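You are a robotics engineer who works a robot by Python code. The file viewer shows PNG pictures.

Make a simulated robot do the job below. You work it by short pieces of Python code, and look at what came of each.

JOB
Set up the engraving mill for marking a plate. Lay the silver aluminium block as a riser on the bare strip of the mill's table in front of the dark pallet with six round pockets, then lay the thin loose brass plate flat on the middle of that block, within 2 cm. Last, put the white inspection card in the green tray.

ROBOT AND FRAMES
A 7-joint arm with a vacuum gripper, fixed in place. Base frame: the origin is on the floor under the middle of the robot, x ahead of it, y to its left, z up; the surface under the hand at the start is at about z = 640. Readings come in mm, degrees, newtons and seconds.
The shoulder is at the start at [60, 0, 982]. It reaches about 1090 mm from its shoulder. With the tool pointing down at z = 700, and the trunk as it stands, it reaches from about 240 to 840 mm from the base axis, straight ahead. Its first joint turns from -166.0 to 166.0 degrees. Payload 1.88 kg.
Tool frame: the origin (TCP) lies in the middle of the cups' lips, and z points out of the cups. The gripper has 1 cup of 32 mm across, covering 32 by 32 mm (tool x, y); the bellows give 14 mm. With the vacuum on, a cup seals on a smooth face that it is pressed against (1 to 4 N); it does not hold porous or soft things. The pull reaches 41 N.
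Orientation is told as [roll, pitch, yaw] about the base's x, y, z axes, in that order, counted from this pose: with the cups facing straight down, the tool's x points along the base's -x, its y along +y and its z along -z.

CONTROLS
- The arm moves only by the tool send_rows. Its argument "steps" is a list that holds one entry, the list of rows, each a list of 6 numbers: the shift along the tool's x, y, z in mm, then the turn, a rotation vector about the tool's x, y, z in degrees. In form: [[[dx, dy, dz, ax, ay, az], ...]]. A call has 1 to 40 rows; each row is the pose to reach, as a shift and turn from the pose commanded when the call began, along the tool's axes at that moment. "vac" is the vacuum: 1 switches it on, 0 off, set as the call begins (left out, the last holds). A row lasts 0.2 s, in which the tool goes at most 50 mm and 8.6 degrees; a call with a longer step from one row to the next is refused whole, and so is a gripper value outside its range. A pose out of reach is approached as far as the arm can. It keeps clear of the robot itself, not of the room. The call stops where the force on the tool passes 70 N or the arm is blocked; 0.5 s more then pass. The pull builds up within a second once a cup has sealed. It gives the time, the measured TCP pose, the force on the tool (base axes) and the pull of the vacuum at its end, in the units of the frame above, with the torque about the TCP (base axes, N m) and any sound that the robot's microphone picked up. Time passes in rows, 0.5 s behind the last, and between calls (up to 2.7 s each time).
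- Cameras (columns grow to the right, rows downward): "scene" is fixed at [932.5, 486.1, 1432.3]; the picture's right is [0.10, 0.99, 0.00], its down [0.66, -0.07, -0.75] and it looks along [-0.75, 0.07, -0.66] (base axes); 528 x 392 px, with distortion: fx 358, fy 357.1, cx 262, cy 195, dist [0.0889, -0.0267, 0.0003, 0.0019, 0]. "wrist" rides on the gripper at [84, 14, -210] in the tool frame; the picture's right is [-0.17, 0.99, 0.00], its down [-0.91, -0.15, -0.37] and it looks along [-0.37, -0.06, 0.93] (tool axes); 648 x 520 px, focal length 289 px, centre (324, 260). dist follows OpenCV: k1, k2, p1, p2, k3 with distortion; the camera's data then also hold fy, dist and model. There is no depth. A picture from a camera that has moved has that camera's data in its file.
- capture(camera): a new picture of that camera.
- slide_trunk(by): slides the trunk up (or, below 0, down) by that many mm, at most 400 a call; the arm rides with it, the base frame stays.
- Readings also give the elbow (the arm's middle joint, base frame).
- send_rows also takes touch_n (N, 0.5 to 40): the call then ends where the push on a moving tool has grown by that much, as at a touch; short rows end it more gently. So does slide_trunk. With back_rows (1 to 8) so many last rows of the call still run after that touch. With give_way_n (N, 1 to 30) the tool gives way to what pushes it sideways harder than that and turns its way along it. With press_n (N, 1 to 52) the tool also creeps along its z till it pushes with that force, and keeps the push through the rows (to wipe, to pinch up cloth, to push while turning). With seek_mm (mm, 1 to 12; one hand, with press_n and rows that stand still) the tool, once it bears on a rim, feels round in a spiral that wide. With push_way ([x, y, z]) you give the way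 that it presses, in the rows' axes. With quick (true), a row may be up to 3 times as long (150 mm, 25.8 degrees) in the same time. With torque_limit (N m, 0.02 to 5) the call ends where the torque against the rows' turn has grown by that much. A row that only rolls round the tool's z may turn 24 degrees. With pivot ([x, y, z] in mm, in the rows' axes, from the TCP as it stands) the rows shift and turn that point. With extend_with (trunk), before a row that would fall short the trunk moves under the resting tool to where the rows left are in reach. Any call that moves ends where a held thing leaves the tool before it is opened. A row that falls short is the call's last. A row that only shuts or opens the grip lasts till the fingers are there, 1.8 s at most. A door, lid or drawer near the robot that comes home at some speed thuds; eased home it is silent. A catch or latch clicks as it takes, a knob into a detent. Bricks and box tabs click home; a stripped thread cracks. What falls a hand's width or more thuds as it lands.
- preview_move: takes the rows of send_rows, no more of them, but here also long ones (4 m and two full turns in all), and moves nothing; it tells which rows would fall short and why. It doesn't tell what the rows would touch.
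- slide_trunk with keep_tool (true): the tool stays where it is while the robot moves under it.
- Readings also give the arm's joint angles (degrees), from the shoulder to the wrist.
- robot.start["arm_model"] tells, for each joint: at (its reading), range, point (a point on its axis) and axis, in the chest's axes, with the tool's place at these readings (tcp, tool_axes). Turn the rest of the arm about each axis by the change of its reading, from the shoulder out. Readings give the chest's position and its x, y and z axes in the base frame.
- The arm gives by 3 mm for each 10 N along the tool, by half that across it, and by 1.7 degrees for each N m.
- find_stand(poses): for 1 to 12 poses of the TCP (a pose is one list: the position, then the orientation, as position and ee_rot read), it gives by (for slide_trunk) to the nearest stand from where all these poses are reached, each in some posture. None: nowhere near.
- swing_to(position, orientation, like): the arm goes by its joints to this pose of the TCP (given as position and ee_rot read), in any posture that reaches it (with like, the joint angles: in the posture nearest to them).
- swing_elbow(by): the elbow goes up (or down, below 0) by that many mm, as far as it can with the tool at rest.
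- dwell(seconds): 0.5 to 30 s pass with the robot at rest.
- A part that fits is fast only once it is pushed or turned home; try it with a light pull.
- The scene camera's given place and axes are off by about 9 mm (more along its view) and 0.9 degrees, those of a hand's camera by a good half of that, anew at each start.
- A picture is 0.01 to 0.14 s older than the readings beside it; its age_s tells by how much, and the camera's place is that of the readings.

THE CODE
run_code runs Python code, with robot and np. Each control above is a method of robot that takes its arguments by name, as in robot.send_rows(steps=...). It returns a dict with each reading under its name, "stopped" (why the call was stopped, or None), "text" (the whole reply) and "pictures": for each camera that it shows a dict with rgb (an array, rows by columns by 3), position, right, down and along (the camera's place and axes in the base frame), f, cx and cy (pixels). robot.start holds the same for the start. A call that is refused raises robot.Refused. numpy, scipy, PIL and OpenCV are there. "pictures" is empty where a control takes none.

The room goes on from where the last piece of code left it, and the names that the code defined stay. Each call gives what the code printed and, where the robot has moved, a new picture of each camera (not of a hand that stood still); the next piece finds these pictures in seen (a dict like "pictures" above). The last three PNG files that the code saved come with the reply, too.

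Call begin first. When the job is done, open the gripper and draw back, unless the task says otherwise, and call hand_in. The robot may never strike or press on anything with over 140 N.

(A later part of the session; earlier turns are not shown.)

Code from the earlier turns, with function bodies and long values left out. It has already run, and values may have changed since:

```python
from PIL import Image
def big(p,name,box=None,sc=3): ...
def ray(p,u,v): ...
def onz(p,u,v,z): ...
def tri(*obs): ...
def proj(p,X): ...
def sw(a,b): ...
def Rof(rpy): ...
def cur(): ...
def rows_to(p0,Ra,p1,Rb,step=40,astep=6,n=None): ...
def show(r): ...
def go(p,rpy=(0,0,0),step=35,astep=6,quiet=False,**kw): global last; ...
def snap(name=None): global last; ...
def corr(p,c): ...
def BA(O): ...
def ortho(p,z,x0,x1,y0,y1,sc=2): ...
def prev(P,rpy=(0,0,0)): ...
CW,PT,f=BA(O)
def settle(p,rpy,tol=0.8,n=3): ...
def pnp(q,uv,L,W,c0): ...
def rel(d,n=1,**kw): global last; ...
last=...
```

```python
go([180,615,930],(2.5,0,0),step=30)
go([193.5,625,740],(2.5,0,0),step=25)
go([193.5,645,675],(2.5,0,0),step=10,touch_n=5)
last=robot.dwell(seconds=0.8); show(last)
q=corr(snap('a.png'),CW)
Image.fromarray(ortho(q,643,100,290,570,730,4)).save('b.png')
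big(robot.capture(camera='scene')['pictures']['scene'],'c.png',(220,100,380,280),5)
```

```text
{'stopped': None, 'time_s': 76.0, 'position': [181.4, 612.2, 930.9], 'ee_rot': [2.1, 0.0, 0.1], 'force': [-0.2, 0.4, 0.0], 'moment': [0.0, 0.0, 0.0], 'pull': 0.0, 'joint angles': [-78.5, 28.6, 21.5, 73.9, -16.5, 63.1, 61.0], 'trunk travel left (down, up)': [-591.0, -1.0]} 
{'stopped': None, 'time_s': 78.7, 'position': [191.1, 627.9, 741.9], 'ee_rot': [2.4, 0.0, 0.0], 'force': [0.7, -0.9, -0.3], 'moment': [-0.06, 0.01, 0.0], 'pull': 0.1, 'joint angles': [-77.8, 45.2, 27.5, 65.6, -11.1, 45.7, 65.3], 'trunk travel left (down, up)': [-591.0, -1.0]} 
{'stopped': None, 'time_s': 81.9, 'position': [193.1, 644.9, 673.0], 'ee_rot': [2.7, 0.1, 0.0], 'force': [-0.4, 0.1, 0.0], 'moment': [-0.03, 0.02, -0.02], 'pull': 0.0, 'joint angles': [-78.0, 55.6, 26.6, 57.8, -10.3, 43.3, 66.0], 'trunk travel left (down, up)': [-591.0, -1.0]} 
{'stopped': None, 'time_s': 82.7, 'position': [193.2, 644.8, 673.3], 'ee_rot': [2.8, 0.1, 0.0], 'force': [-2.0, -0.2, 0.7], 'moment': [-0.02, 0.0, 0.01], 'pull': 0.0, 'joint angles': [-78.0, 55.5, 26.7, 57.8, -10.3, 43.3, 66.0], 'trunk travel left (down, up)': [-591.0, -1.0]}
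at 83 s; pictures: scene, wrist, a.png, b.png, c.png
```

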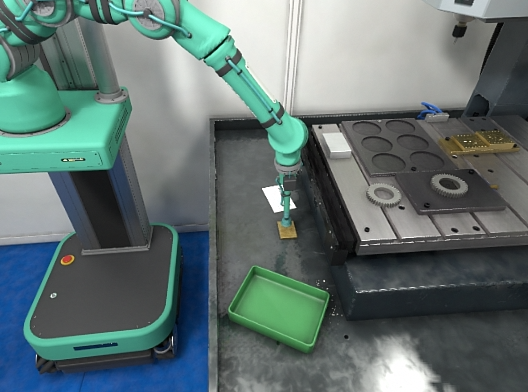

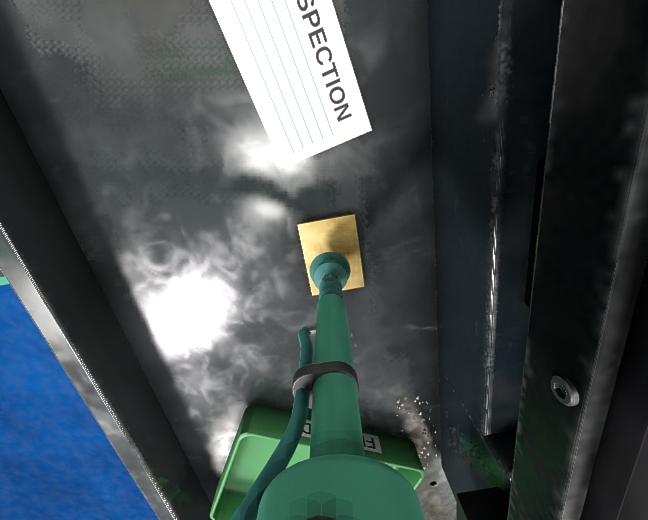

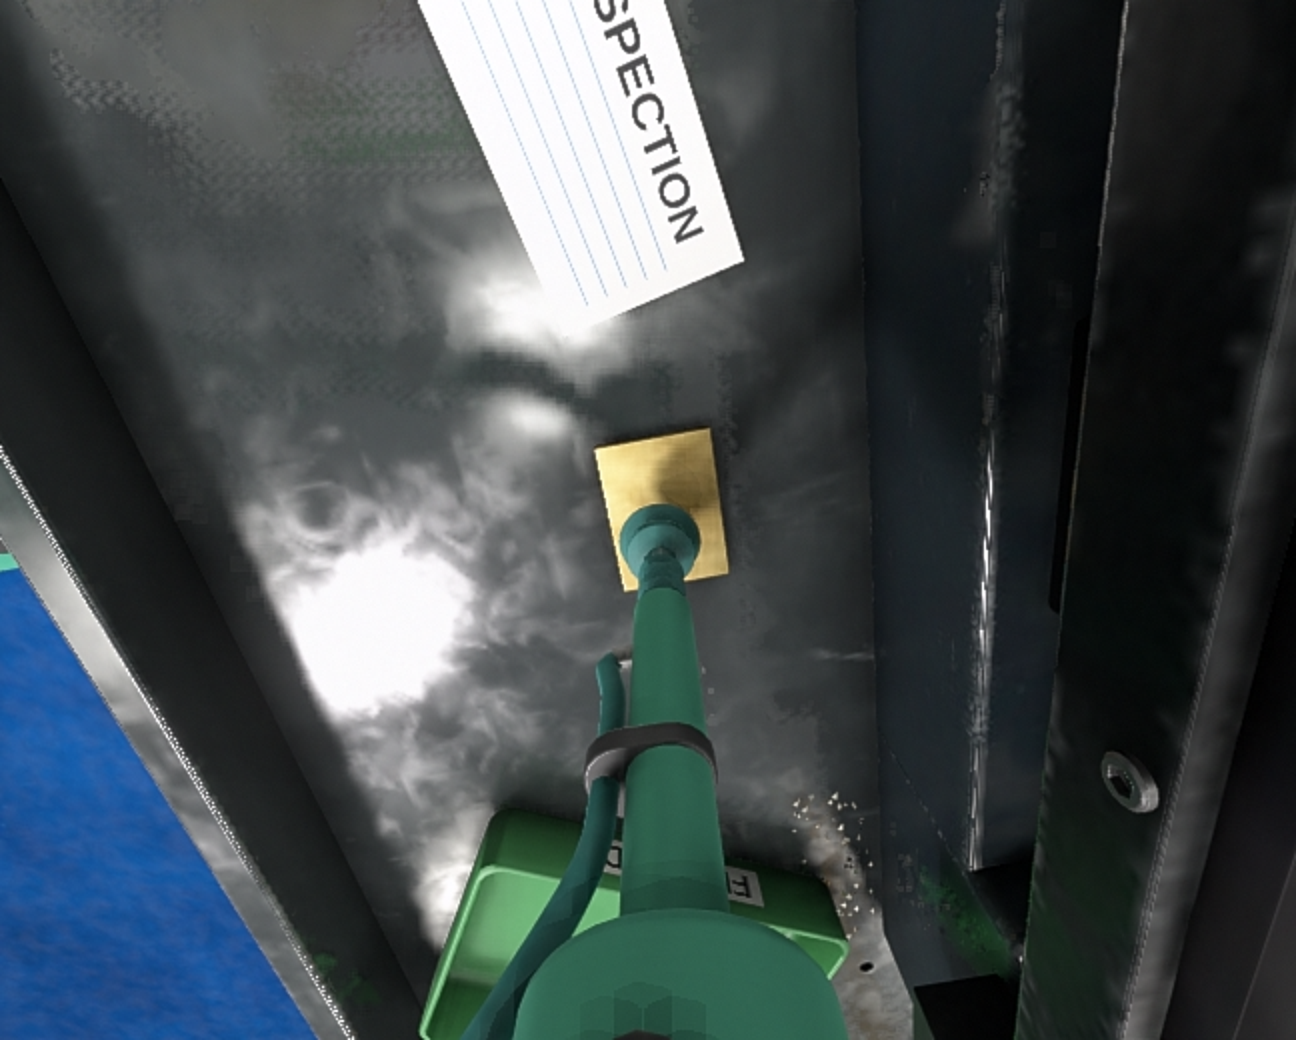

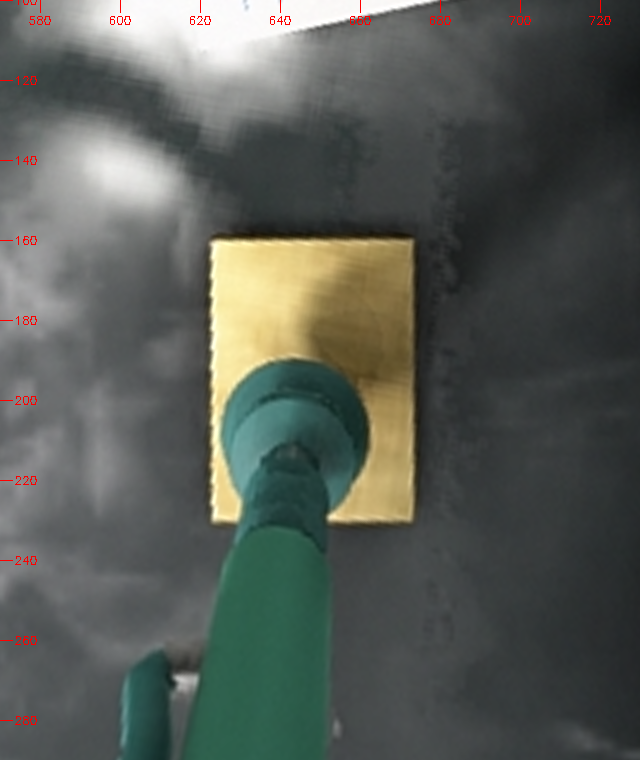

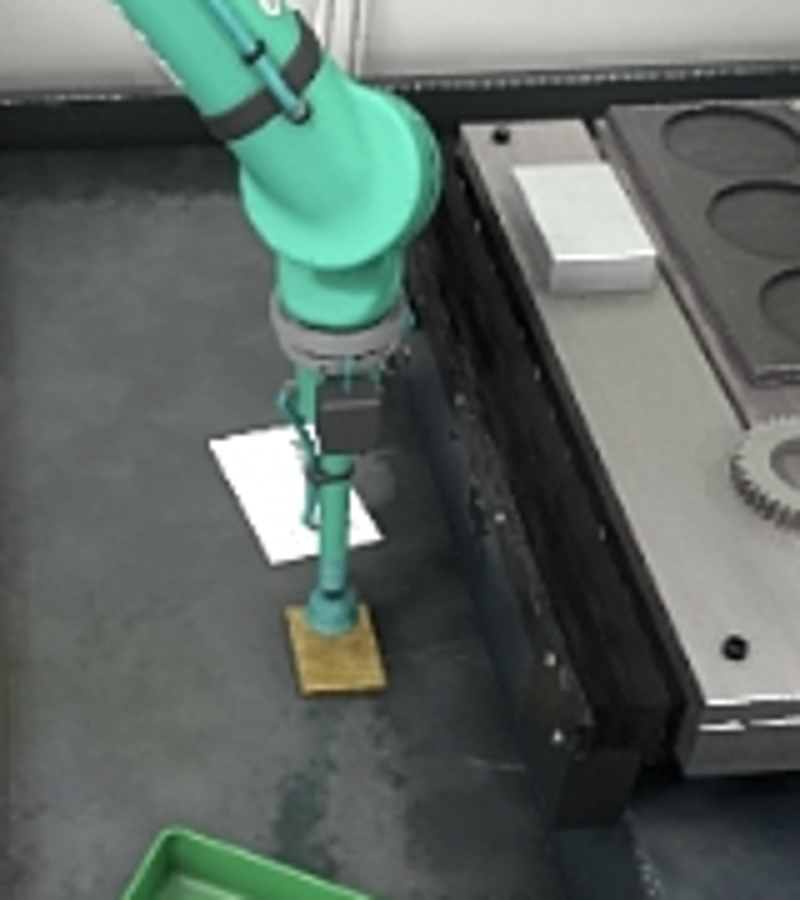

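```python
last=robot.dwell(seconds=1.5); print(last['force'],last.get('mean force'),last['moment'])
go([194.5,644.5,658],(1.2,0,0),step=3,touch_n=3)
go([194.5,644.5,637],(1.2,0,0),step=1.5,touch_n=2.5,vac=1)
last=robot.dwell(seconds=1.0); show(last)
big(snap(),'a.png',(200,130,460,390),4)
```

```text
[-0.3, -0.4, 0.4] [0.07, 0.08, 0.17] [0.03, 0.03, -0.01]
{'stopped': None, 'time_s': 85.9, 'position': [194.5, 645.2, 659.9], 'ee_rot': [1.0, 0.1, -0.1], 'force': [-0.3, -0.3, 0.4], 'moment': [-0.01, 0.01, -0.03], 'pull': 0.0, 'joint angles': [-78.0, 59.2, 25.0, 54.8, -11.6, 46.4, 65.5], 'trunk travel left (down, up)': [-591.0, -1.0]} 
{'stopped': "stopped in row 11: the force on the tool changed by as much as was asked; the commanded pose now lies on the row's line, as far along as the tool got", 'time_s': 88.7, 'position': [193.8, 644.0, 647.2], 'ee_rot': [1.3, -0.1, -0.1], 'force': [-0.7, -0.3, 0.2], 'moment': [-0.03, -0.02, -0.01], 'pull': 41.0, 'joint angles': [-78.0, 60.6, 25.2, 54.0, -11.2, 45.2, 65.8], 'trunk travel left (down, up)': [-591.0, -1.0]} 
{'stopped': None, 'time_s': 89.7, 'position': [193.1, 644.1, 647.6], 'ee_rot': [1.3, -0.1, -0.1], 'force': [0.5, -0.1, -0.2], 'moment': [0.0, 0.01, 0.03], 'pull': 40.6, 'joint angles': [-78.0, 60.5, 25.2, 54.0, -11.2, 45.2, 65.8], 'trunk travel left (down, up)': [-591.0, -1.0]}
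at 90 s; pictures: scene, wrist, a.png
```

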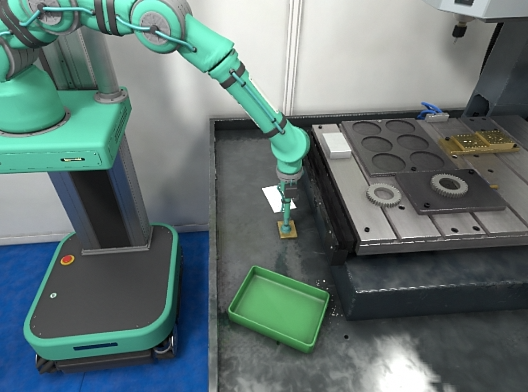

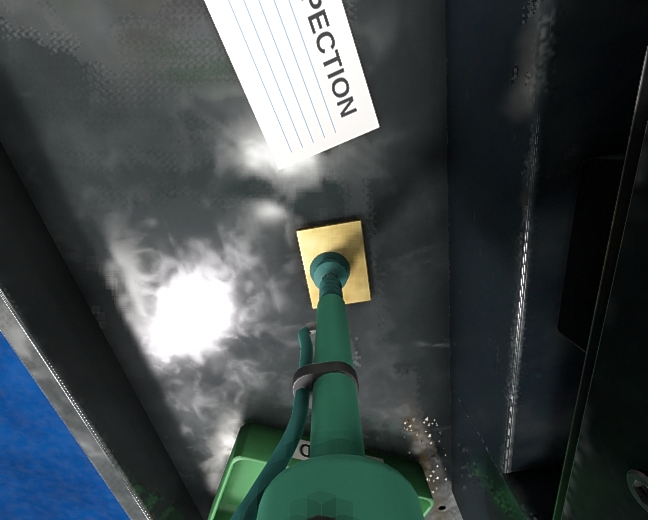

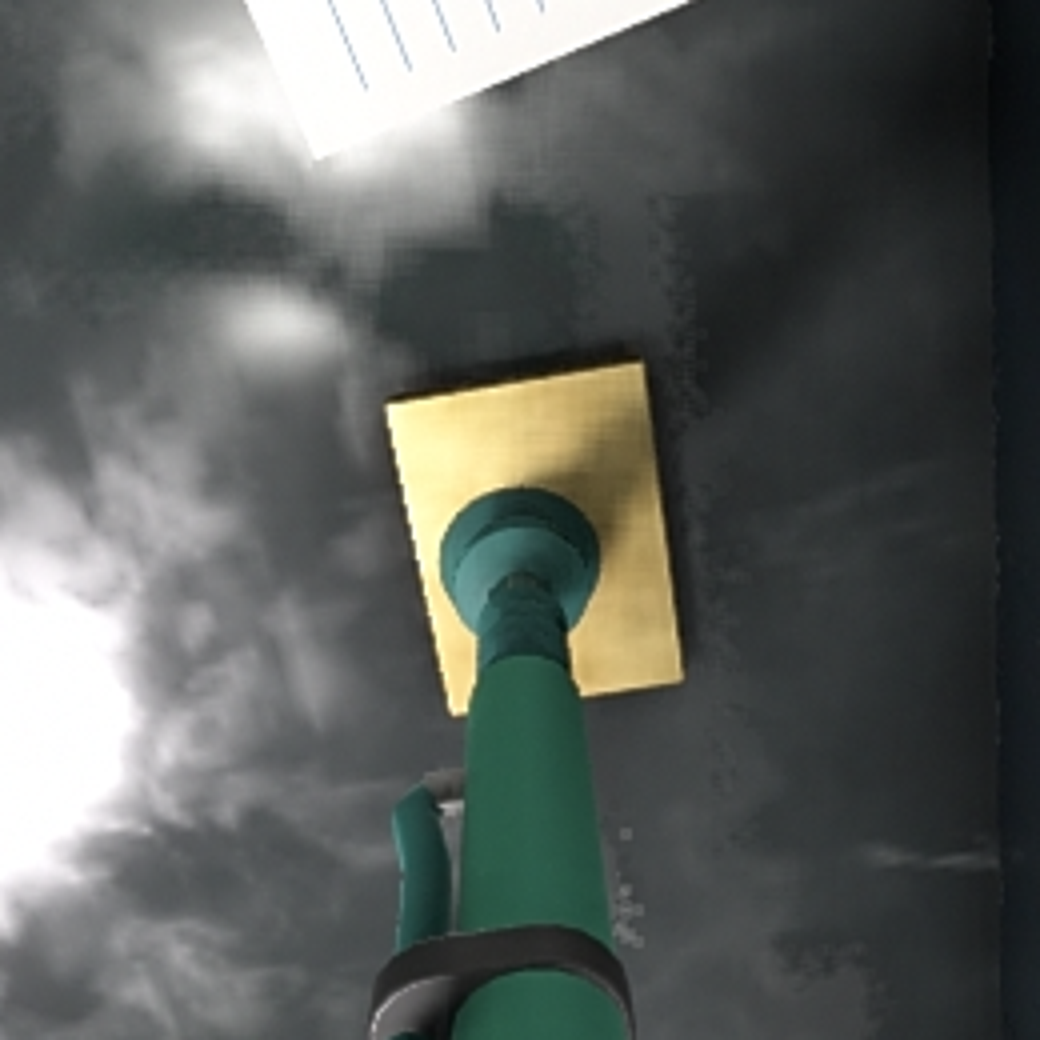

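```python
go([193,642,675],(1.5,0,0),step=5)
go([185,605,760],(2,0,0),step=15)
assert last['pull']>30
go([130,605,935],(2.5,0,0),step=22)
assert last['pull']>30
go([73,750,925],(2.5,0,0),step=18)
go([73,792,900],(2.5,0,0),step=5)
last=robot.dwell(seconds=1.5); show(last); print(last.get('mean force'))
q=corr(snap('a.png'),CW)
Image.fromarray(np.hstack([ortho(q,875,-20,170,730,870,4),ortho(q,last['position'][2],-20,170,730,870,4)])).save('b.png')
```

```text
{'stopped': None, 'time_s': 91.9, 'position': [195.8, 642.8, 674.7], 'ee_rot': [1.3, -0.1, -0.1], 'force': [0.7, -0.8, -2.4], 'moment': [-0.02, 0.01, -0.01], 'pull': 40.7, 'joint angles': [-77.9, 56.8, 25.6, 56.6, -11.5, 46.2, 65.5], 'trunk travel left (down, up)': [-591.0, -1.0]} 
{'stopped': None, 'time_s': 93.7, 'position': [184.8, 604.2, 763.2], 'ee_rot': [1.9, 0.3, 0.0], 'force': [0.4, 0.0, -1.9], 'moment': [-0.02, 0.0, -0.01], 'pull': 40.7, 'joint angles': [-77.9, 39.9, 29.3, 70.1, -10.6, 45.3, 65.2], 'trunk travel left (down, up)': [-591.0, -1.0]} 
{'stopped': None, 'time_s': 96.1, 'position': [128.1, 603.9, 931.0], 'ee_rot': [2.7, -0.1, 0.0], 'force': [0.0, -0.4, -1.5], 'moment': [-0.02, -0.02, -0.01], 'pull': 40.9, 'joint angles': [-83.3, 24.9, 24.1, 76.6, -15.9, 60.5, 66.8], 'trunk travel left (down, up)': [-591.0, -1.0]} 
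{'stopped': None, 'time_s': 98.5, 'position': [72.7, 747.6, 924.9], 'ee_rot': [2.8, -0.2, 0.1], 'force': [-0.3, 0.1, -2.1], 'moment': [0.01, 0.03, -0.02], 'pull': 40.9, 'joint angles': [-89.0, 54.6, 9.3, 44.5, -23.4, 81.3, 65.7], 'trunk travel left (down, up)': [-591.0, -1.0]} 
{'stopped': None, 'time_s': 101.2, 'position': [73.2, 794.2, 900.6], 'ee_rot': [2.3, -0.2, 0.0], 'force': [0.4, -0.2, -1.7], 'moment': [0.0, -0.01, 0.0], 'pull': 40.6, 'joint angles': [-89.1, 80.3, -6.4, 20.6, -30.9, 100.0, 58.3], 'trunk travel left (down, up)': [-591.0, -1.0]} 
{'stopped': None, 'time_s': 102.7, 'position': [72.6, 794.5, 901.2], 'ee_rot': [2.3, -0.2, 0.0], 'force': [-0.2, 0.3, -1.4], 'moment': [0.04, 0.0, 0.0], 'pull': 41.4, 'joint angles': [-89.1, 80.3, -6.3, 20.7, -30.9, 99.9, 58.3], 'trunk travel left (down, up)': [-591.0, -1.0]} 
[-0.03, -0.15, -1.56]
at 103 s; pictures: scene, wrist, a.png, b.png
```

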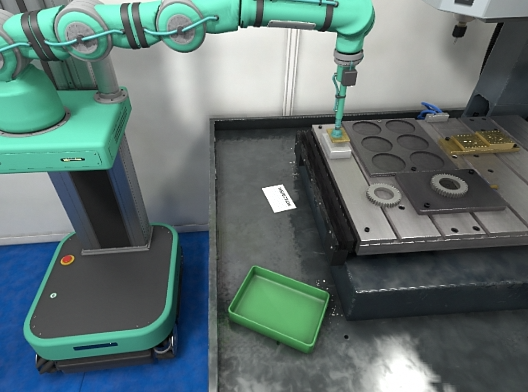

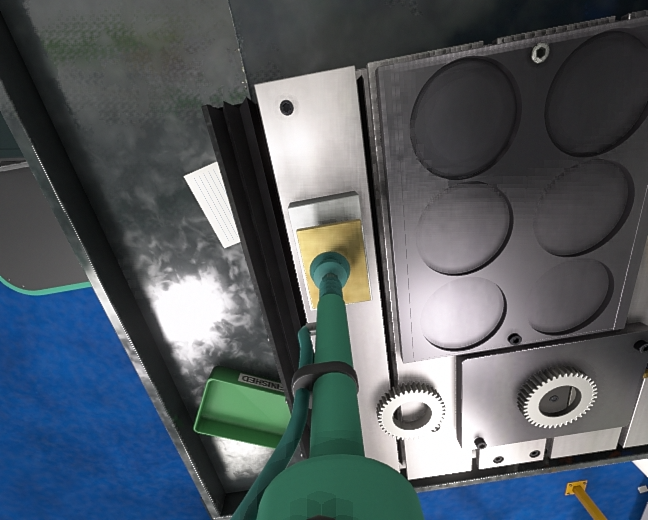

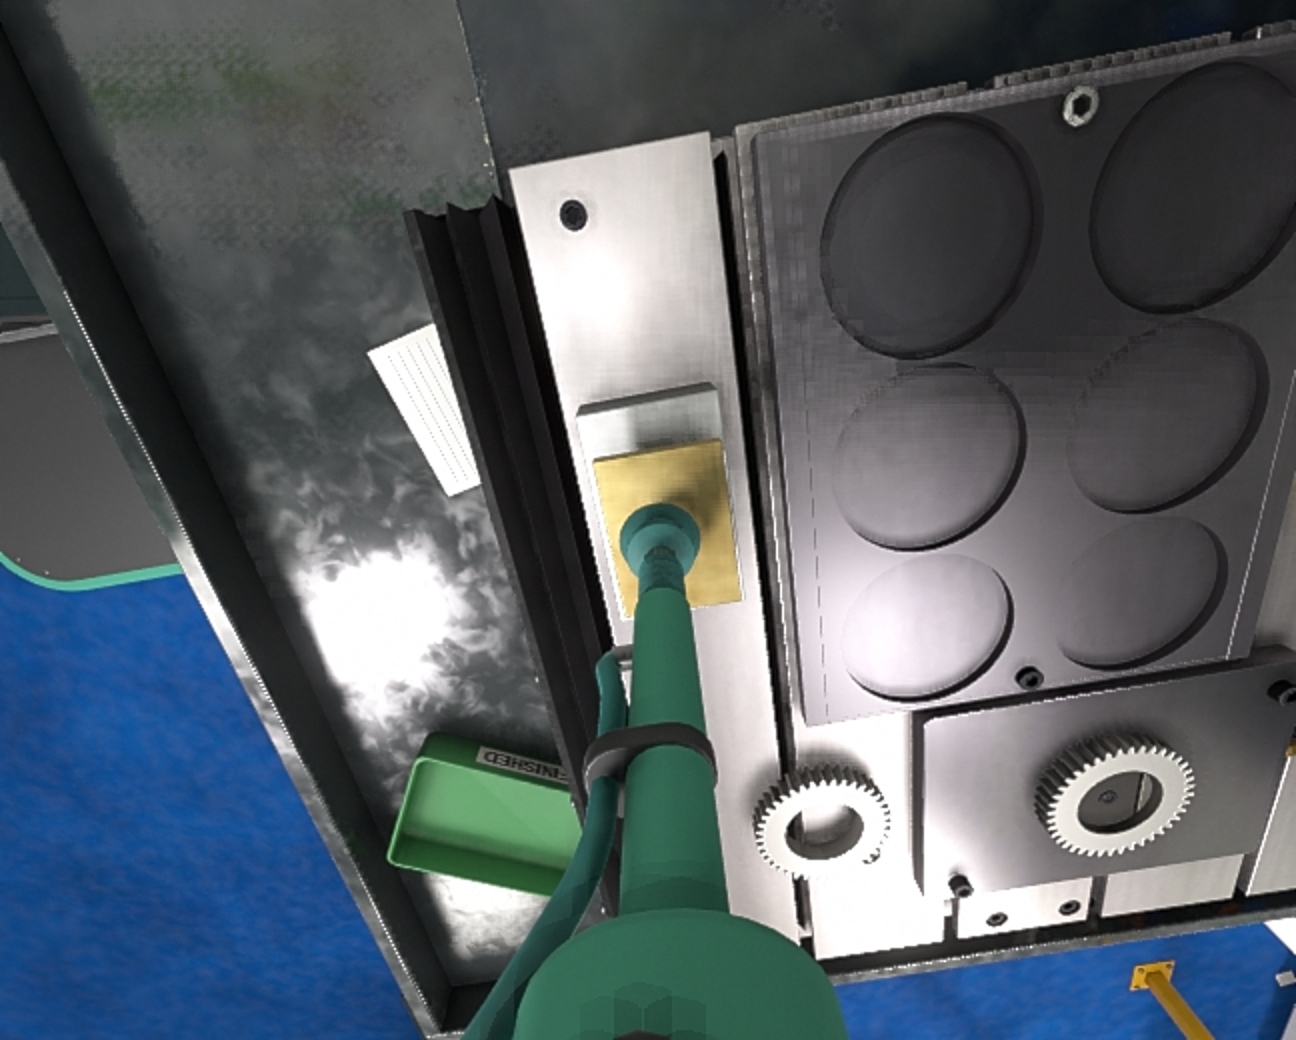

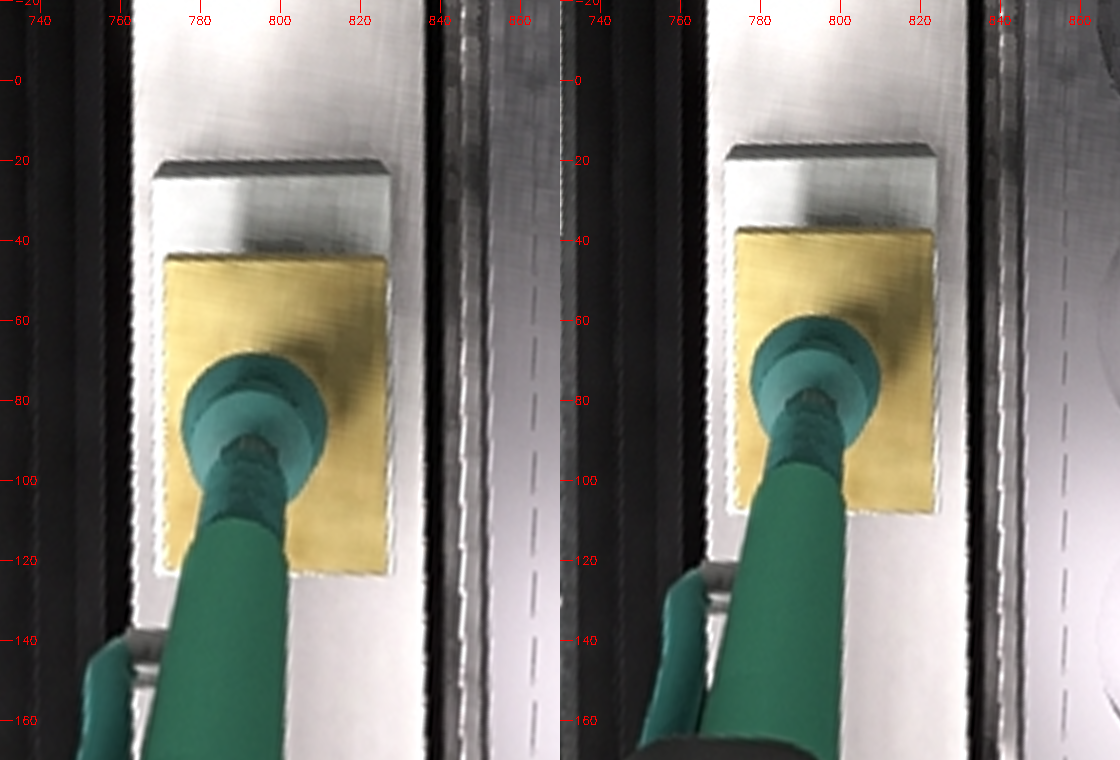

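```python
go([73.5,793.5,887],(2.3,0,0),step=2,touch_n=2.5)
for i in range(12):
    rel([0,0,-1.0],2); last=robot.dwell(seconds=0.8); print(last['position'],last['ee_rot'],last['mean force'],last['pull'])
    if last['mean force'][2]>0.3: break
q=corr(snap(),CW)
Image.fromarray(ortho(q,878,-20,170,730,870,4)).save('b.png')
big(robot.capture(camera='scene')['pictures']['scene'],'c.png',(290,90,410,190),8)
```

```text
{'stopped': None, 'time_s': 104.7, 'position': [74.1, 792.8, 887.5], 'ee_rot': [2.3, 0.3, 0.0], 'force': [0.0, -0.6, -1.3], 'moment': [0.01, -0.03, -0.01], 'pull': 40.8, 'joint angles': [-88.8, 78.1, -3.5, 22.9, -28.8, 96.3, 59.5], 'trunk travel left (down, up)': [-591.0, -1.0]} 
[75.2, 792.3, 885.2] [2.3, 0.3, 0.1] [-0.07, -0.13, -1.58] 40.3
[75.2, 792.3, 885.2] [2.3, 0.3, 0.1] [0.32, 0.28, -1.97] 40.7
[75.7, 792.5, 884.9] [2.3, 0.3, 0.1] [-0.01, -0.07, -1.57] 41.2
[75.8, 792.4, 884.1] [2.3, 0.3, 0.1] [0.05, 0.08, -1.92] 41.3
[75.3, 793.2, 882.3] [2.3, 0.3, 0.1] [-0.06, -0.15, -1.04] 40.5
[74.9, 791.7, 882.3] [2.2, 0.2, 0.1] [0.56, 0.74, 1.0] 40.7
at 114 s; pictures: scene, wrist, b.png, c.png
```

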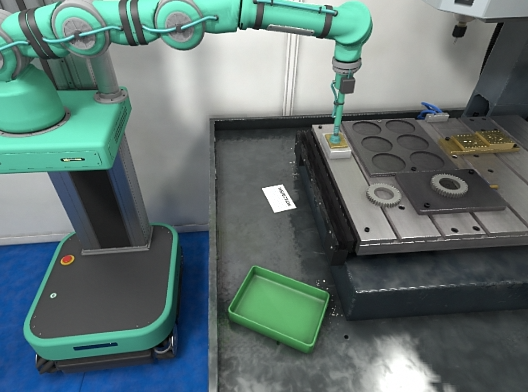

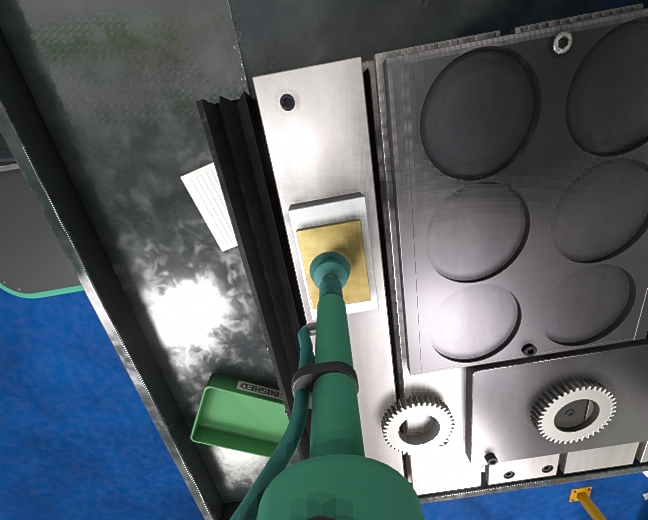

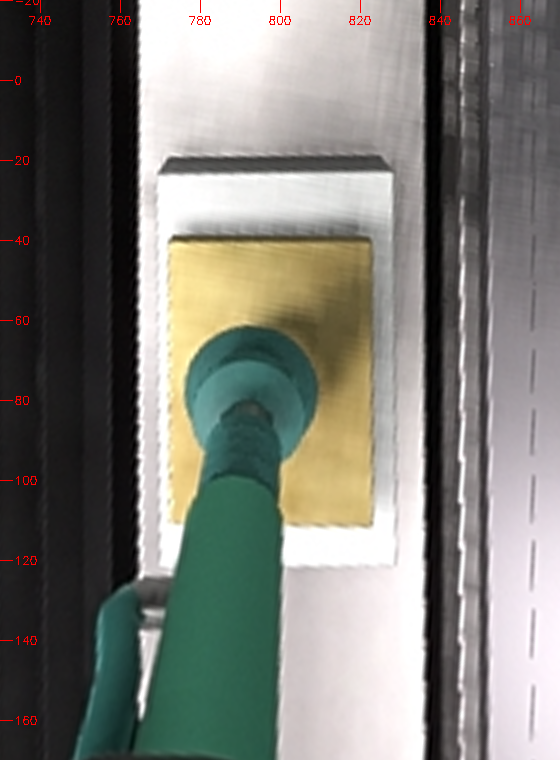

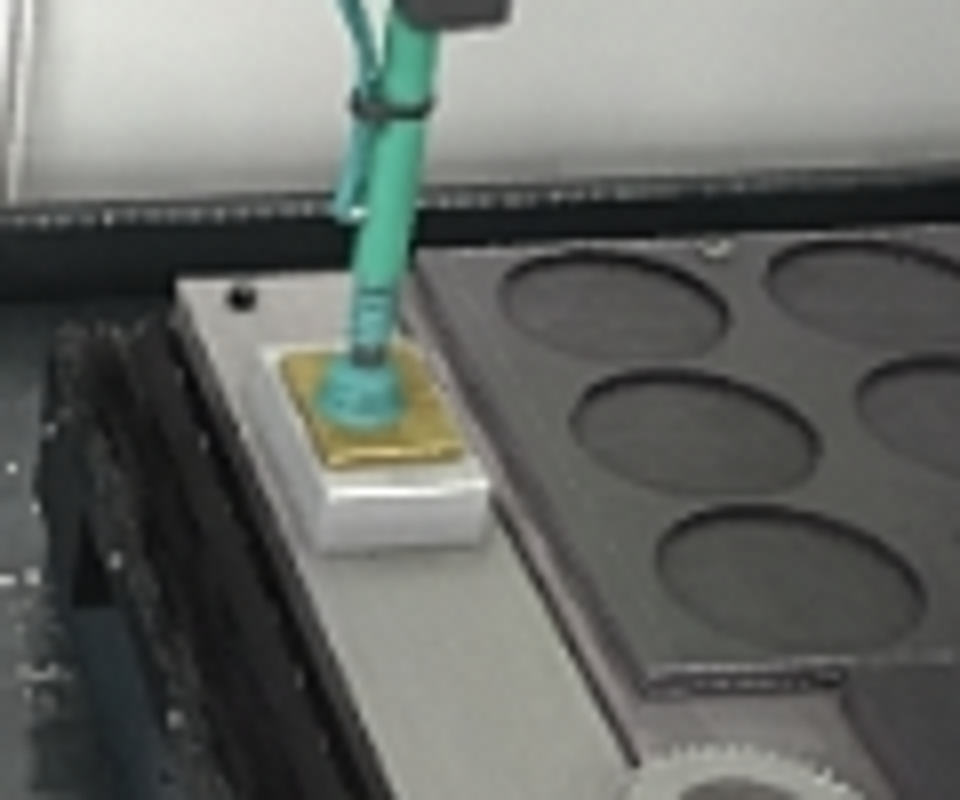

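```python
last=robot.send_rows(steps=[[[0,0,0,0,0,0]]*4],vac=0); show(last)
if last['pull']<1:
    p=np.array(last['position'])
    go([p[0],p[1]-1,905],(2.5,0,0),step=4)
    go([115,750,940],(2,0,0),step=12)
    last=robot.dwell(seconds=0.8); show(last)
    q=corr(snap('a.png'),CW)
    Image.fromarray(ortho(q,878,-20,170,730,870,4)).save('b.png')
    big(robot.capture(camera='scene')['pictures']['scene'],'c.png',(290,90,410,190),8)
```

```text
{'stopped': None, 'time_s': 115.7, 'position': [75.8, 791.7, 880.9], 'ee_rot': [2.2, 0.2, 0.1], 'force': [0.6, 0.4, 1.0], 'moment': [-0.01, 0.0, -0.02], 'pull': 0.0, 'joint angles': [-88.8, 76.6, -2.0, 24.2, -28.1, 94.4, 60.3], 'trunk travel left (down, up)': [-591.0, -1.0]} 
{'stopped': None, 'time_s': 117.5, 'position': [74.4, 791.0, 905.9], 'ee_rot': [2.6, 0.1, 0.1], 'force': [-0.3, -0.4, 0.6], 'moment': [-0.04, -0.02, -0.01], 'pull': 0.1, 'joint angles': [-88.8, 73.5, -1.4, 26.2, -28.3, 94.6, 60.2], 'trunk travel left (down, up)': [-591.0, -1.0]} 
{'stopped': None, 'time_s': 119.1, 'position': [115.7, 749.6, 938.5], 'ee_rot': [2.2, 0.2, 0.0], 'force': [-1.0, -0.9, 0.9], 'moment': [0.01, 0.01, 0.01], 'pull': 0.0, 'joint angles': [-85.6, 55.8, 7.7, 42.3, -24.3, 85.4, 60.7], 'trunk travel left (down, up)': [-591.0, -1.0]} 
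{'stopped': None, 'time_s': 119.9, 'position': [115.7, 749.8, 938.7], 'ee_rot': [2.2, 0.2, 0.0], 'force': [0.3, -0.3, 0.9], 'moment': [0.03, 0.03, 0.0], 'pull': 0.0, 'joint angles': [-85.6, 55.9, 7.7, 42.1, -24.4, 85.6, 60.6], 'trunk travel left (down, up)': [-591.0, -1.0]}
at 120 s; pictures: scene, wrist, a.png, b.png, c.png
```

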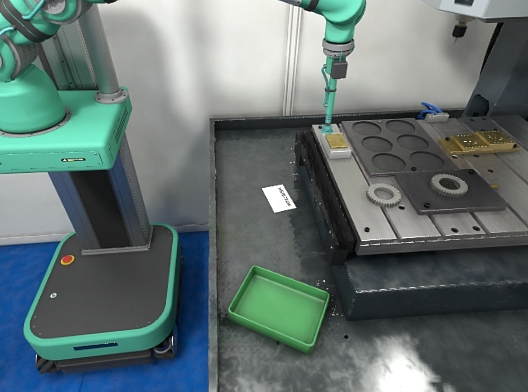

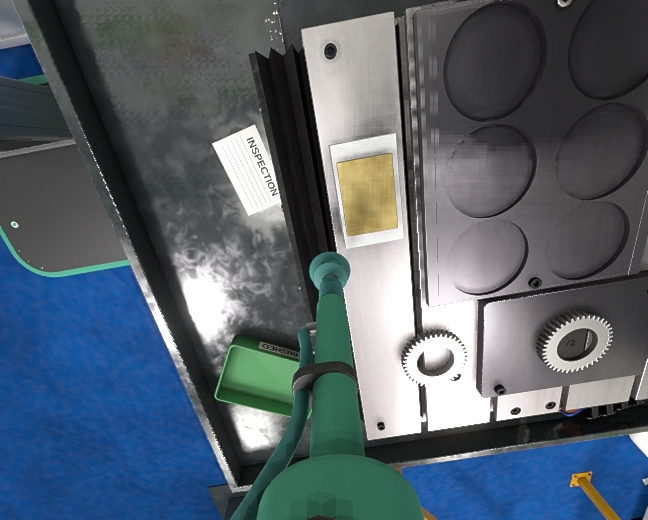

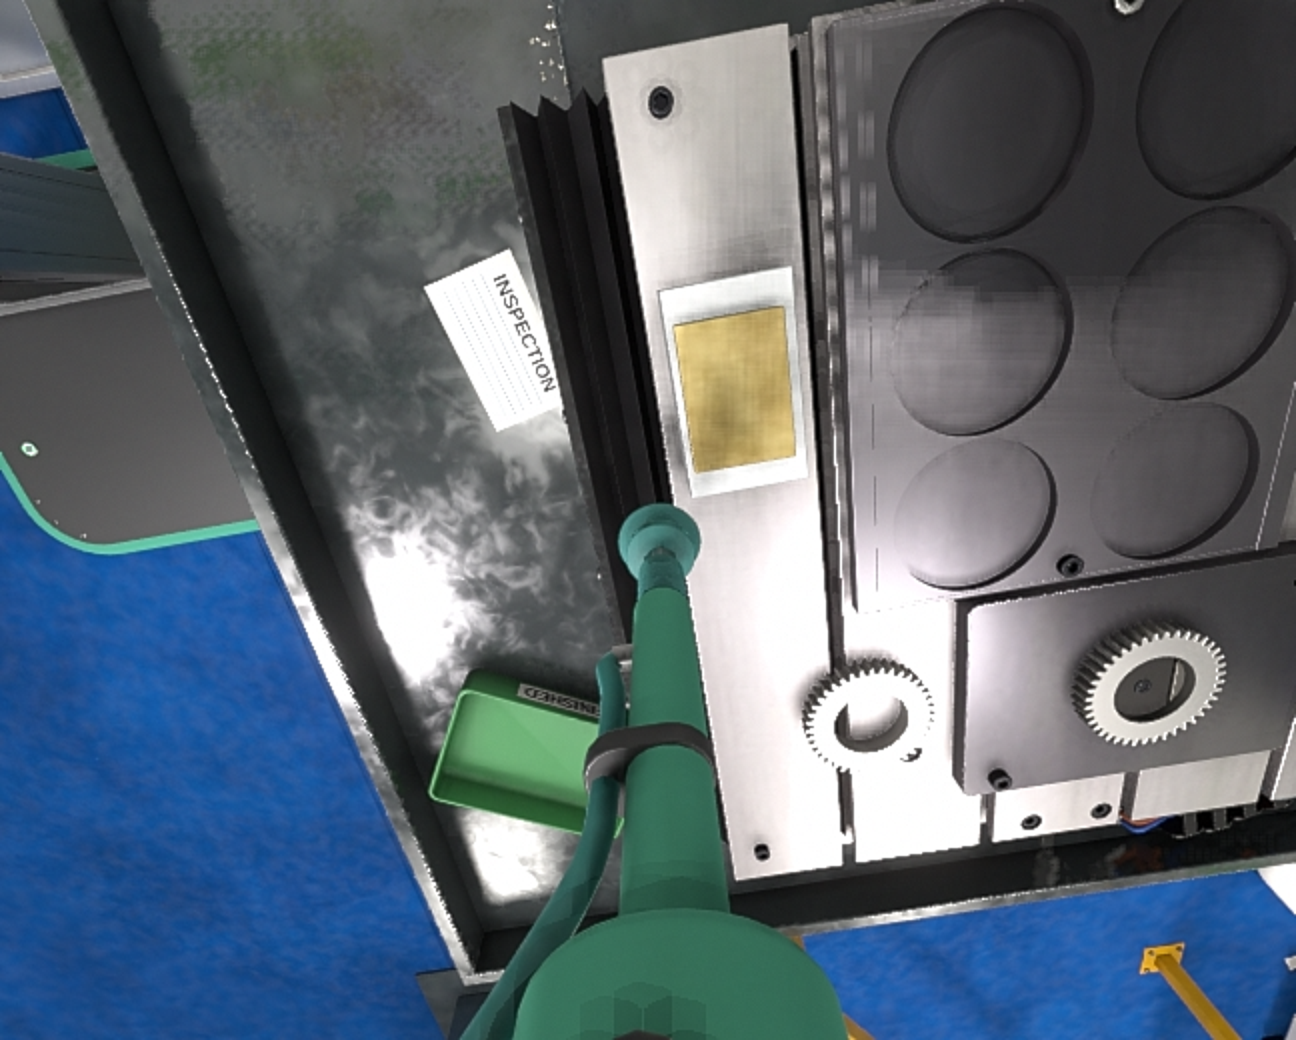

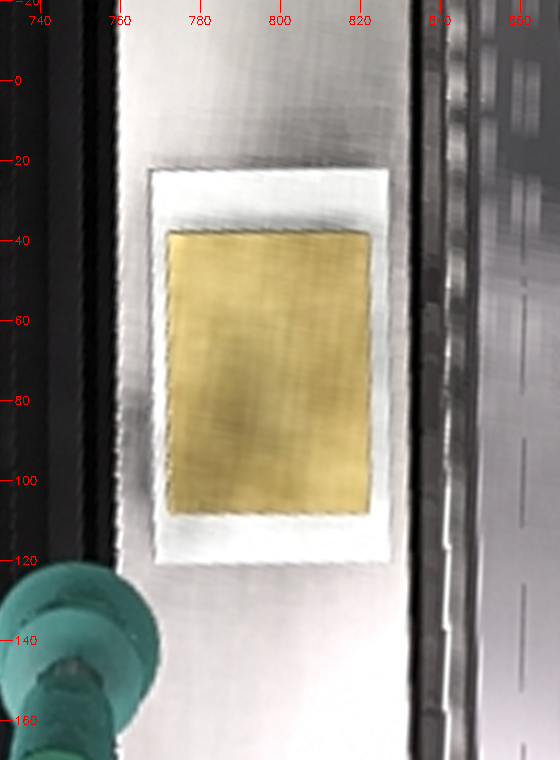

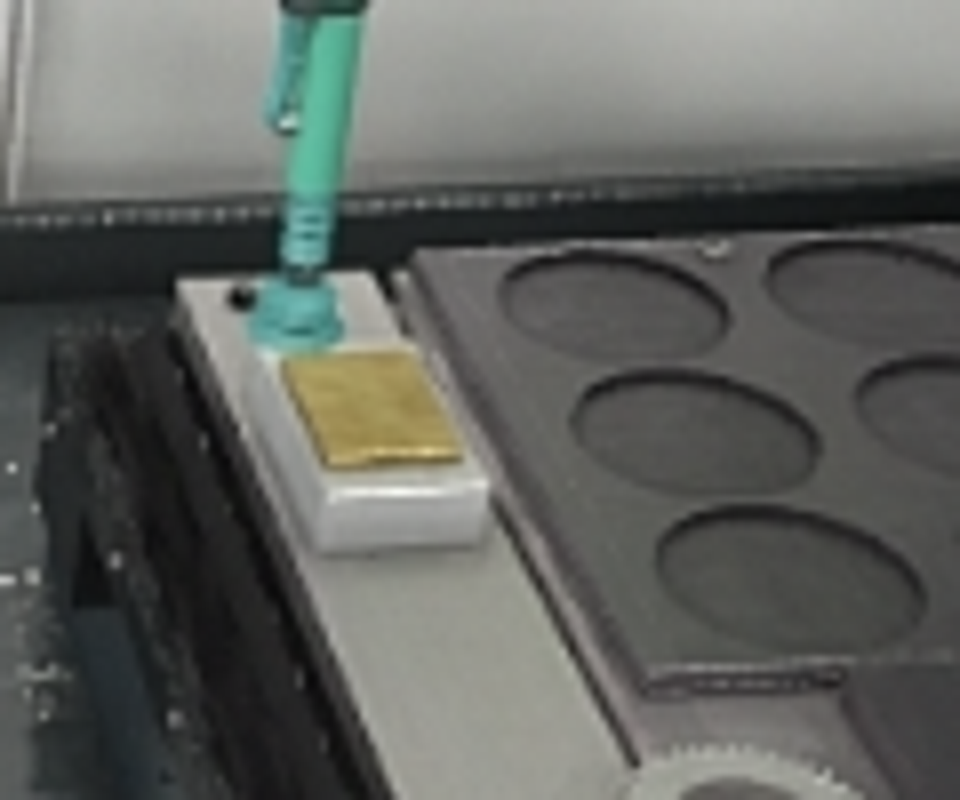

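```python
go([200,600,940],(0,0,0),step=30)
go([490,520,850],(0,0,20),step=30); last=robot.dwell(seconds=0.8)
qa=corr(snap('a.png'),CW)
Image.fromarray(np.hstack([ortho(qa,680,300,620,420,760,2.5),ortho(qa,643,300,620,420,760,2.5)])).save('b.png')
go([60,600,800],(0,0,0),step=30)
go([42,643,675],(1,0,0),step=12,touch_n=5)
last=robot.dwell(seconds=0.8); show(last)
q=corr(snap(),CW)
Image.fromarray(ortho(q,641,-60,150,560,730,4)).save('c.png')
```

```text
{'stopped': None, 'time_s': 122.2, 'position': [195.9, 598.9, 942.5], 'ee_rot': [0.0, -0.1, 0.1], 'force': [-0.2, 0.3, 0.0], 'moment': [-0.02, 0.03, -0.01], 'pull': 0.0, 'joint angles': [-77.2, 27.3, 22.4, 72.8, -18.5, 67.4, 58.7], 'trunk travel left (down, up)': [-591.0, -1.0]} 
{'stopped': None, 'time_s': 125.0, 'position': [493.3, 518.9, 846.1], 'ee_rot': [-0.3, 0.1, 19.7], 'force': [0.4, -0.3, -0.3], 'moment': [-0.01, 0.01, -0.02], 'pull': 0.1, 'joint angles': [-50.2, 45.6, 19.1, 59.6, -18.0, 65.4, 12.7], 'trunk travel left (down, up)': [-591.0, -1.0]} 
{'stopped': None, 'time_s': 129.3, 'position': [59.7, 602.9, 803.0], 'ee_rot': [0.1, -0.2, -0.3], 'force': [-0.2, 0.0, 0.2], 'moment': [-0.01, 0.0, 0.02], 'pull': 0.1, 'joint angles': [-90.0, 34.0, 31.0, 71.4, -13.5, 50.5, 77.3], 'trunk travel left (down, up)': [-591.0, -1.0]} 
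{'stopped': None, 'time_s': 135.2, 'position': [42.0, 640.3, 676.3], 'ee_rot': [0.8, 0.2, 0.2], 'force': [0.1, 0.8, -0.3], 'moment': [0.01, 0.0, 0.06], 'pull': 0.1, 'joint angles': [-91.5, 52.9, 30.0, 57.3, -11.4, 45.1, 79.3], 'trunk travel left (down, up)': [-591.0, -1.0]} 
{'stopped': None, 'time_s': 136.0, 'position': [42.0, 640.2, 676.3], 'ee_rot': [0.9, 0.2, 0.2], 'force': [-0.3, 0.7, 0.8], 'moment': [0.01, 0.01, 0.02], 'pull': 0.1, 'joint angles': [-91.5, 52.9, 30.1, 57.4, -11.4, 45.0, 79.3], 'trunk travel left (down, up)': [-591.0, -1.0]}
at 136 s; pictures: scene, wrist, a.png, b.png, c.png
```

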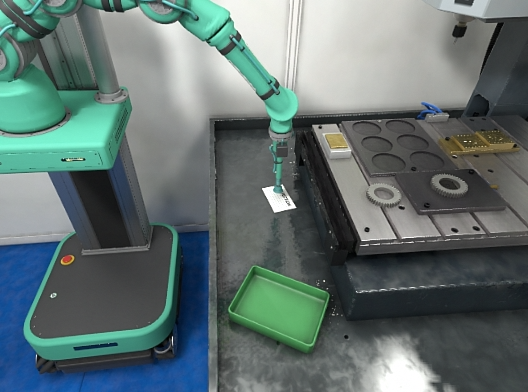

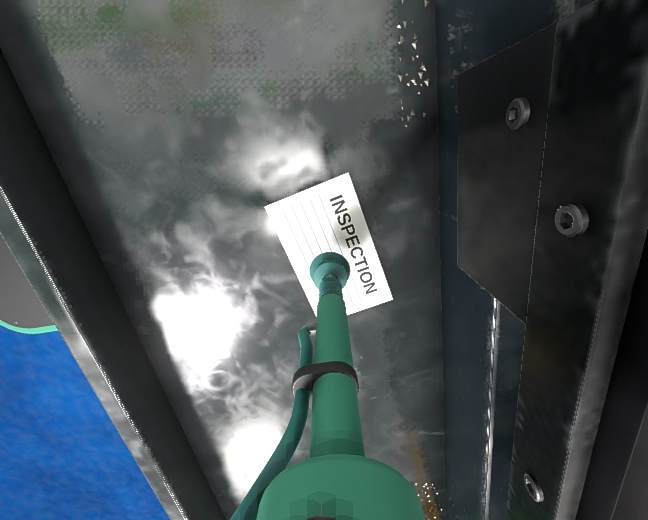

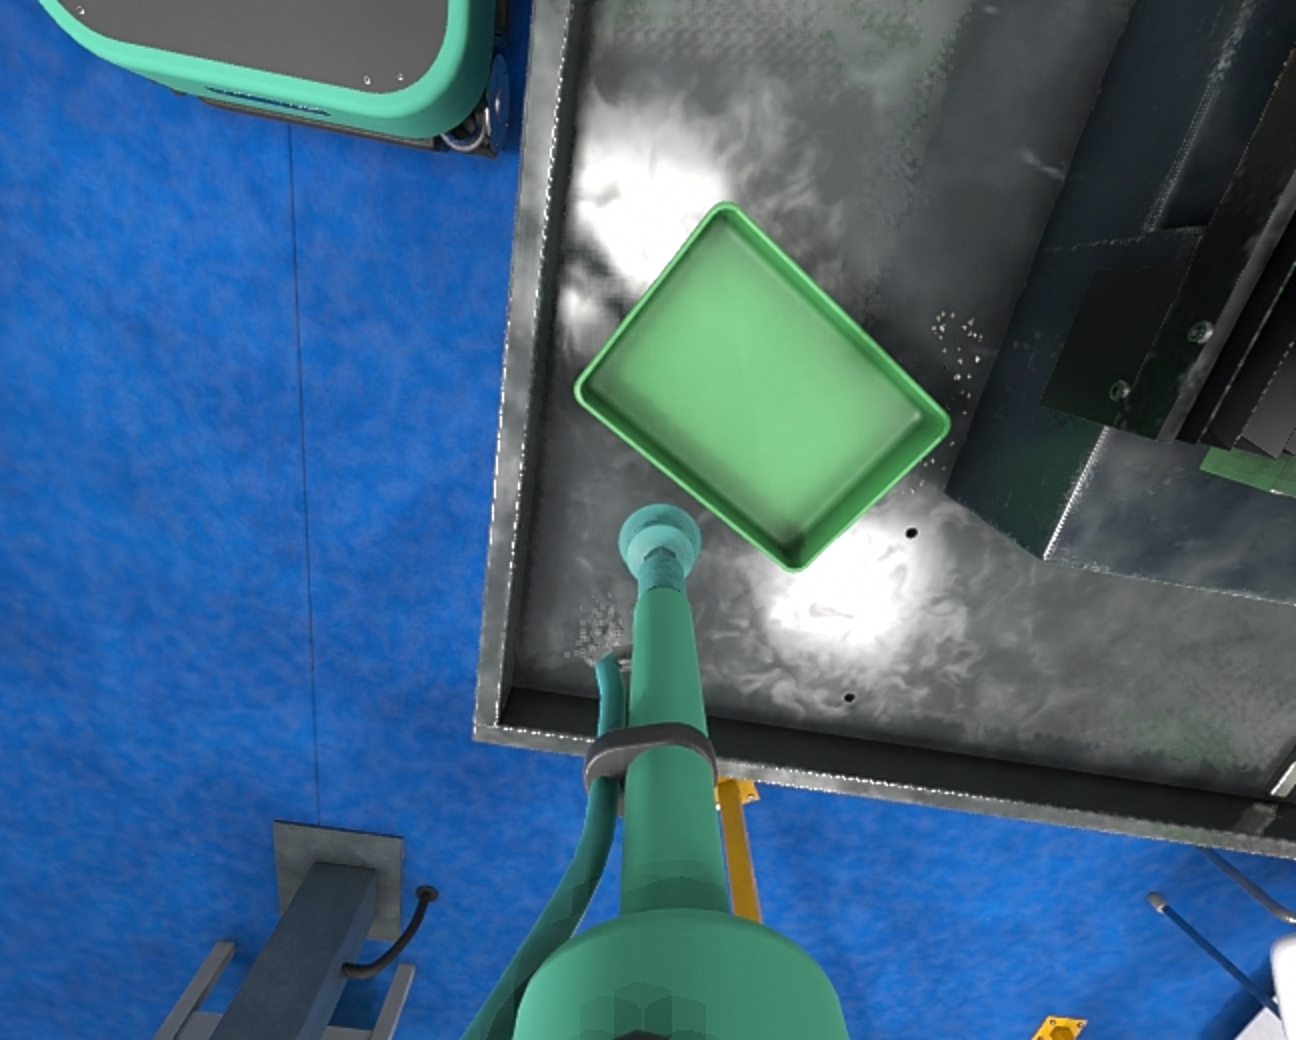

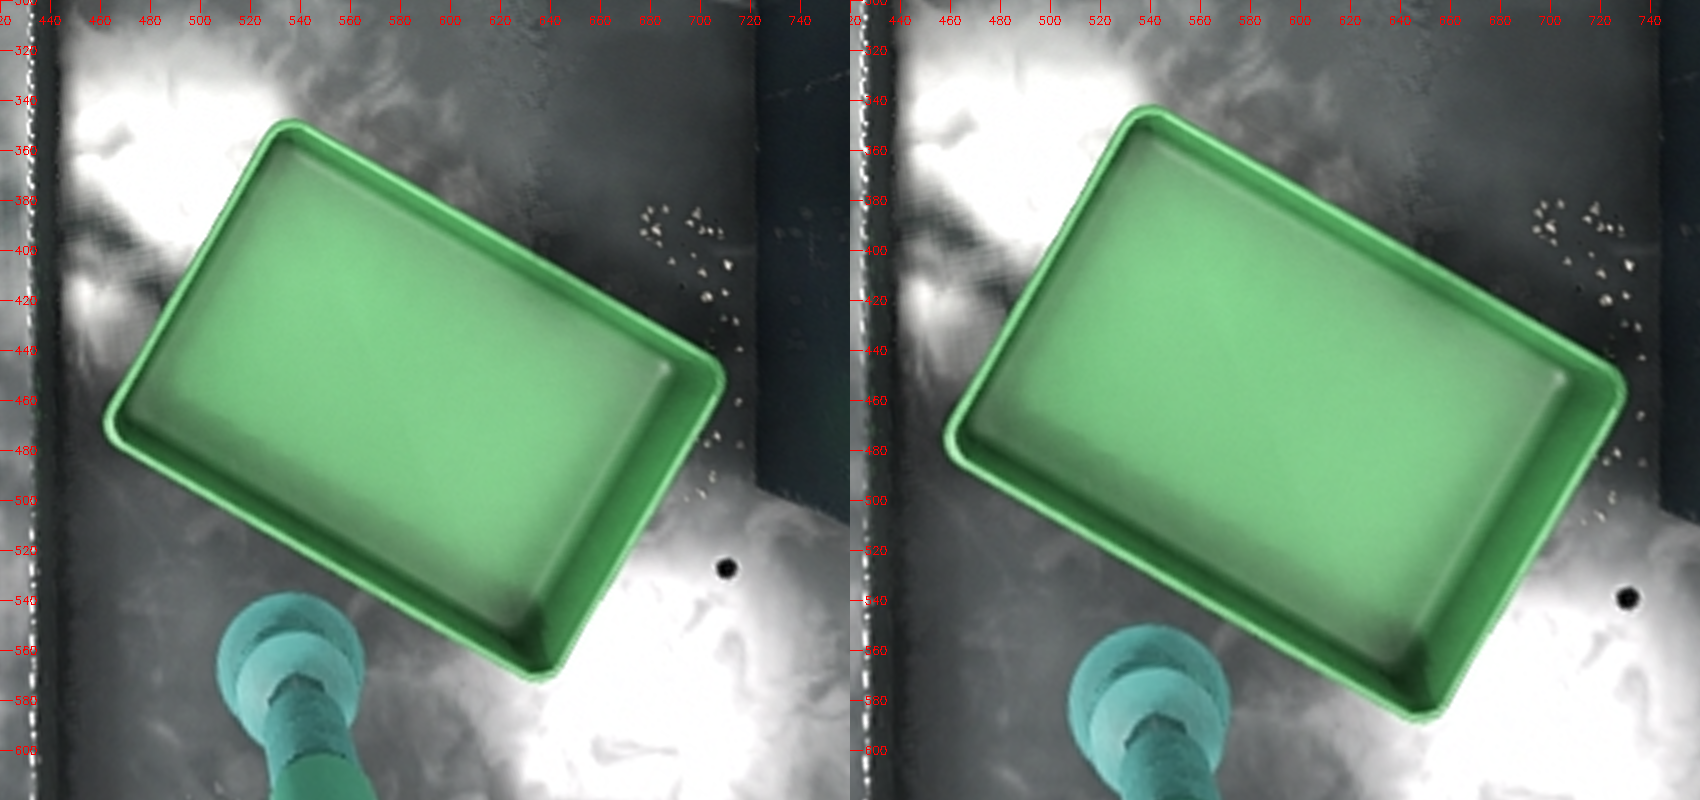

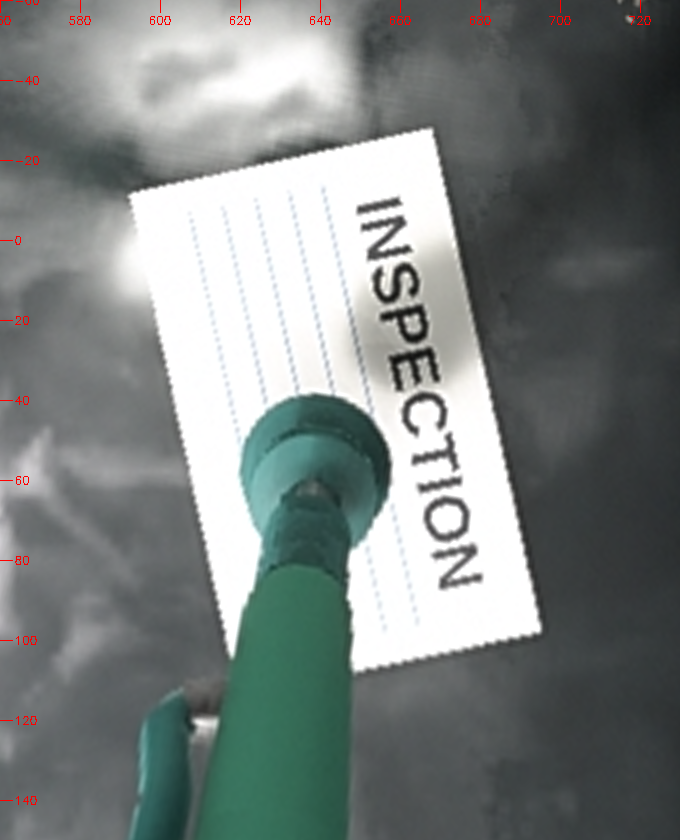

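```python
go([43,643,654],(0.5,0,0),step=3,touch_n=3)
go([43,643,633],(0.5,0,0),step=1.5,touch_n=2.5,vac=1)
last=robot.dwell(seconds=1.0); show(last)
big(snap(),'a.png',(200,130,460,390),4)
```

```text
{'stopped': None, 'time_s': 138.2, 'position': [41.5, 644.1, 653.4], 'ee_rot': [0.7, -0.3, 0.2], 'force': [0.6, -0.1, -0.2], 'moment': [-0.04, -0.02, -0.01], 'pull': 0.1, 'joint angles': [-91.7, 56.6, 29.5, 54.7, -12.1, 44.7, 80.2], 'trunk travel left (down, up)': [-591.0, -1.0]} 
{'stopped': "stopped in row 8: the force on the tool changed by as much as was asked; the commanded pose now lies on the row's line, as far along as the tool got", 'time_s': 140.3, 'position': [44.0, 645.4, 644.1], 'ee_rot': [0.6, 0.1, -0.3], 'force': [-0.3, 0.1, 1.0], 'moment': [0.05, 0.04, 0.05], 'pull': 10.8, 'joint angles': [-91.4, 58.1, 29.1, 53.6, -11.4, 44.8, 79.9], 'trunk travel left (down, up)': [-591.0, -1.0]} 
{'stopped': None, 'time_s': 141.3, 'position': [44.0, 645.5, 644.2], 'ee_rot': [0.6, 0.1, -0.3], 'force': [-0.1, 0.7, -0.1], 'moment': [0.0, 0.01, 0.0], 'pull': 11.4, 'joint angles': [-91.4, 58.1, 29.1, 53.6, -11.4, 44.8, 79.9], 'trunk travel left (down, up)': [-591.0, -1.0]}
at 141 s; pictures: scene, wrist, a.png
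```

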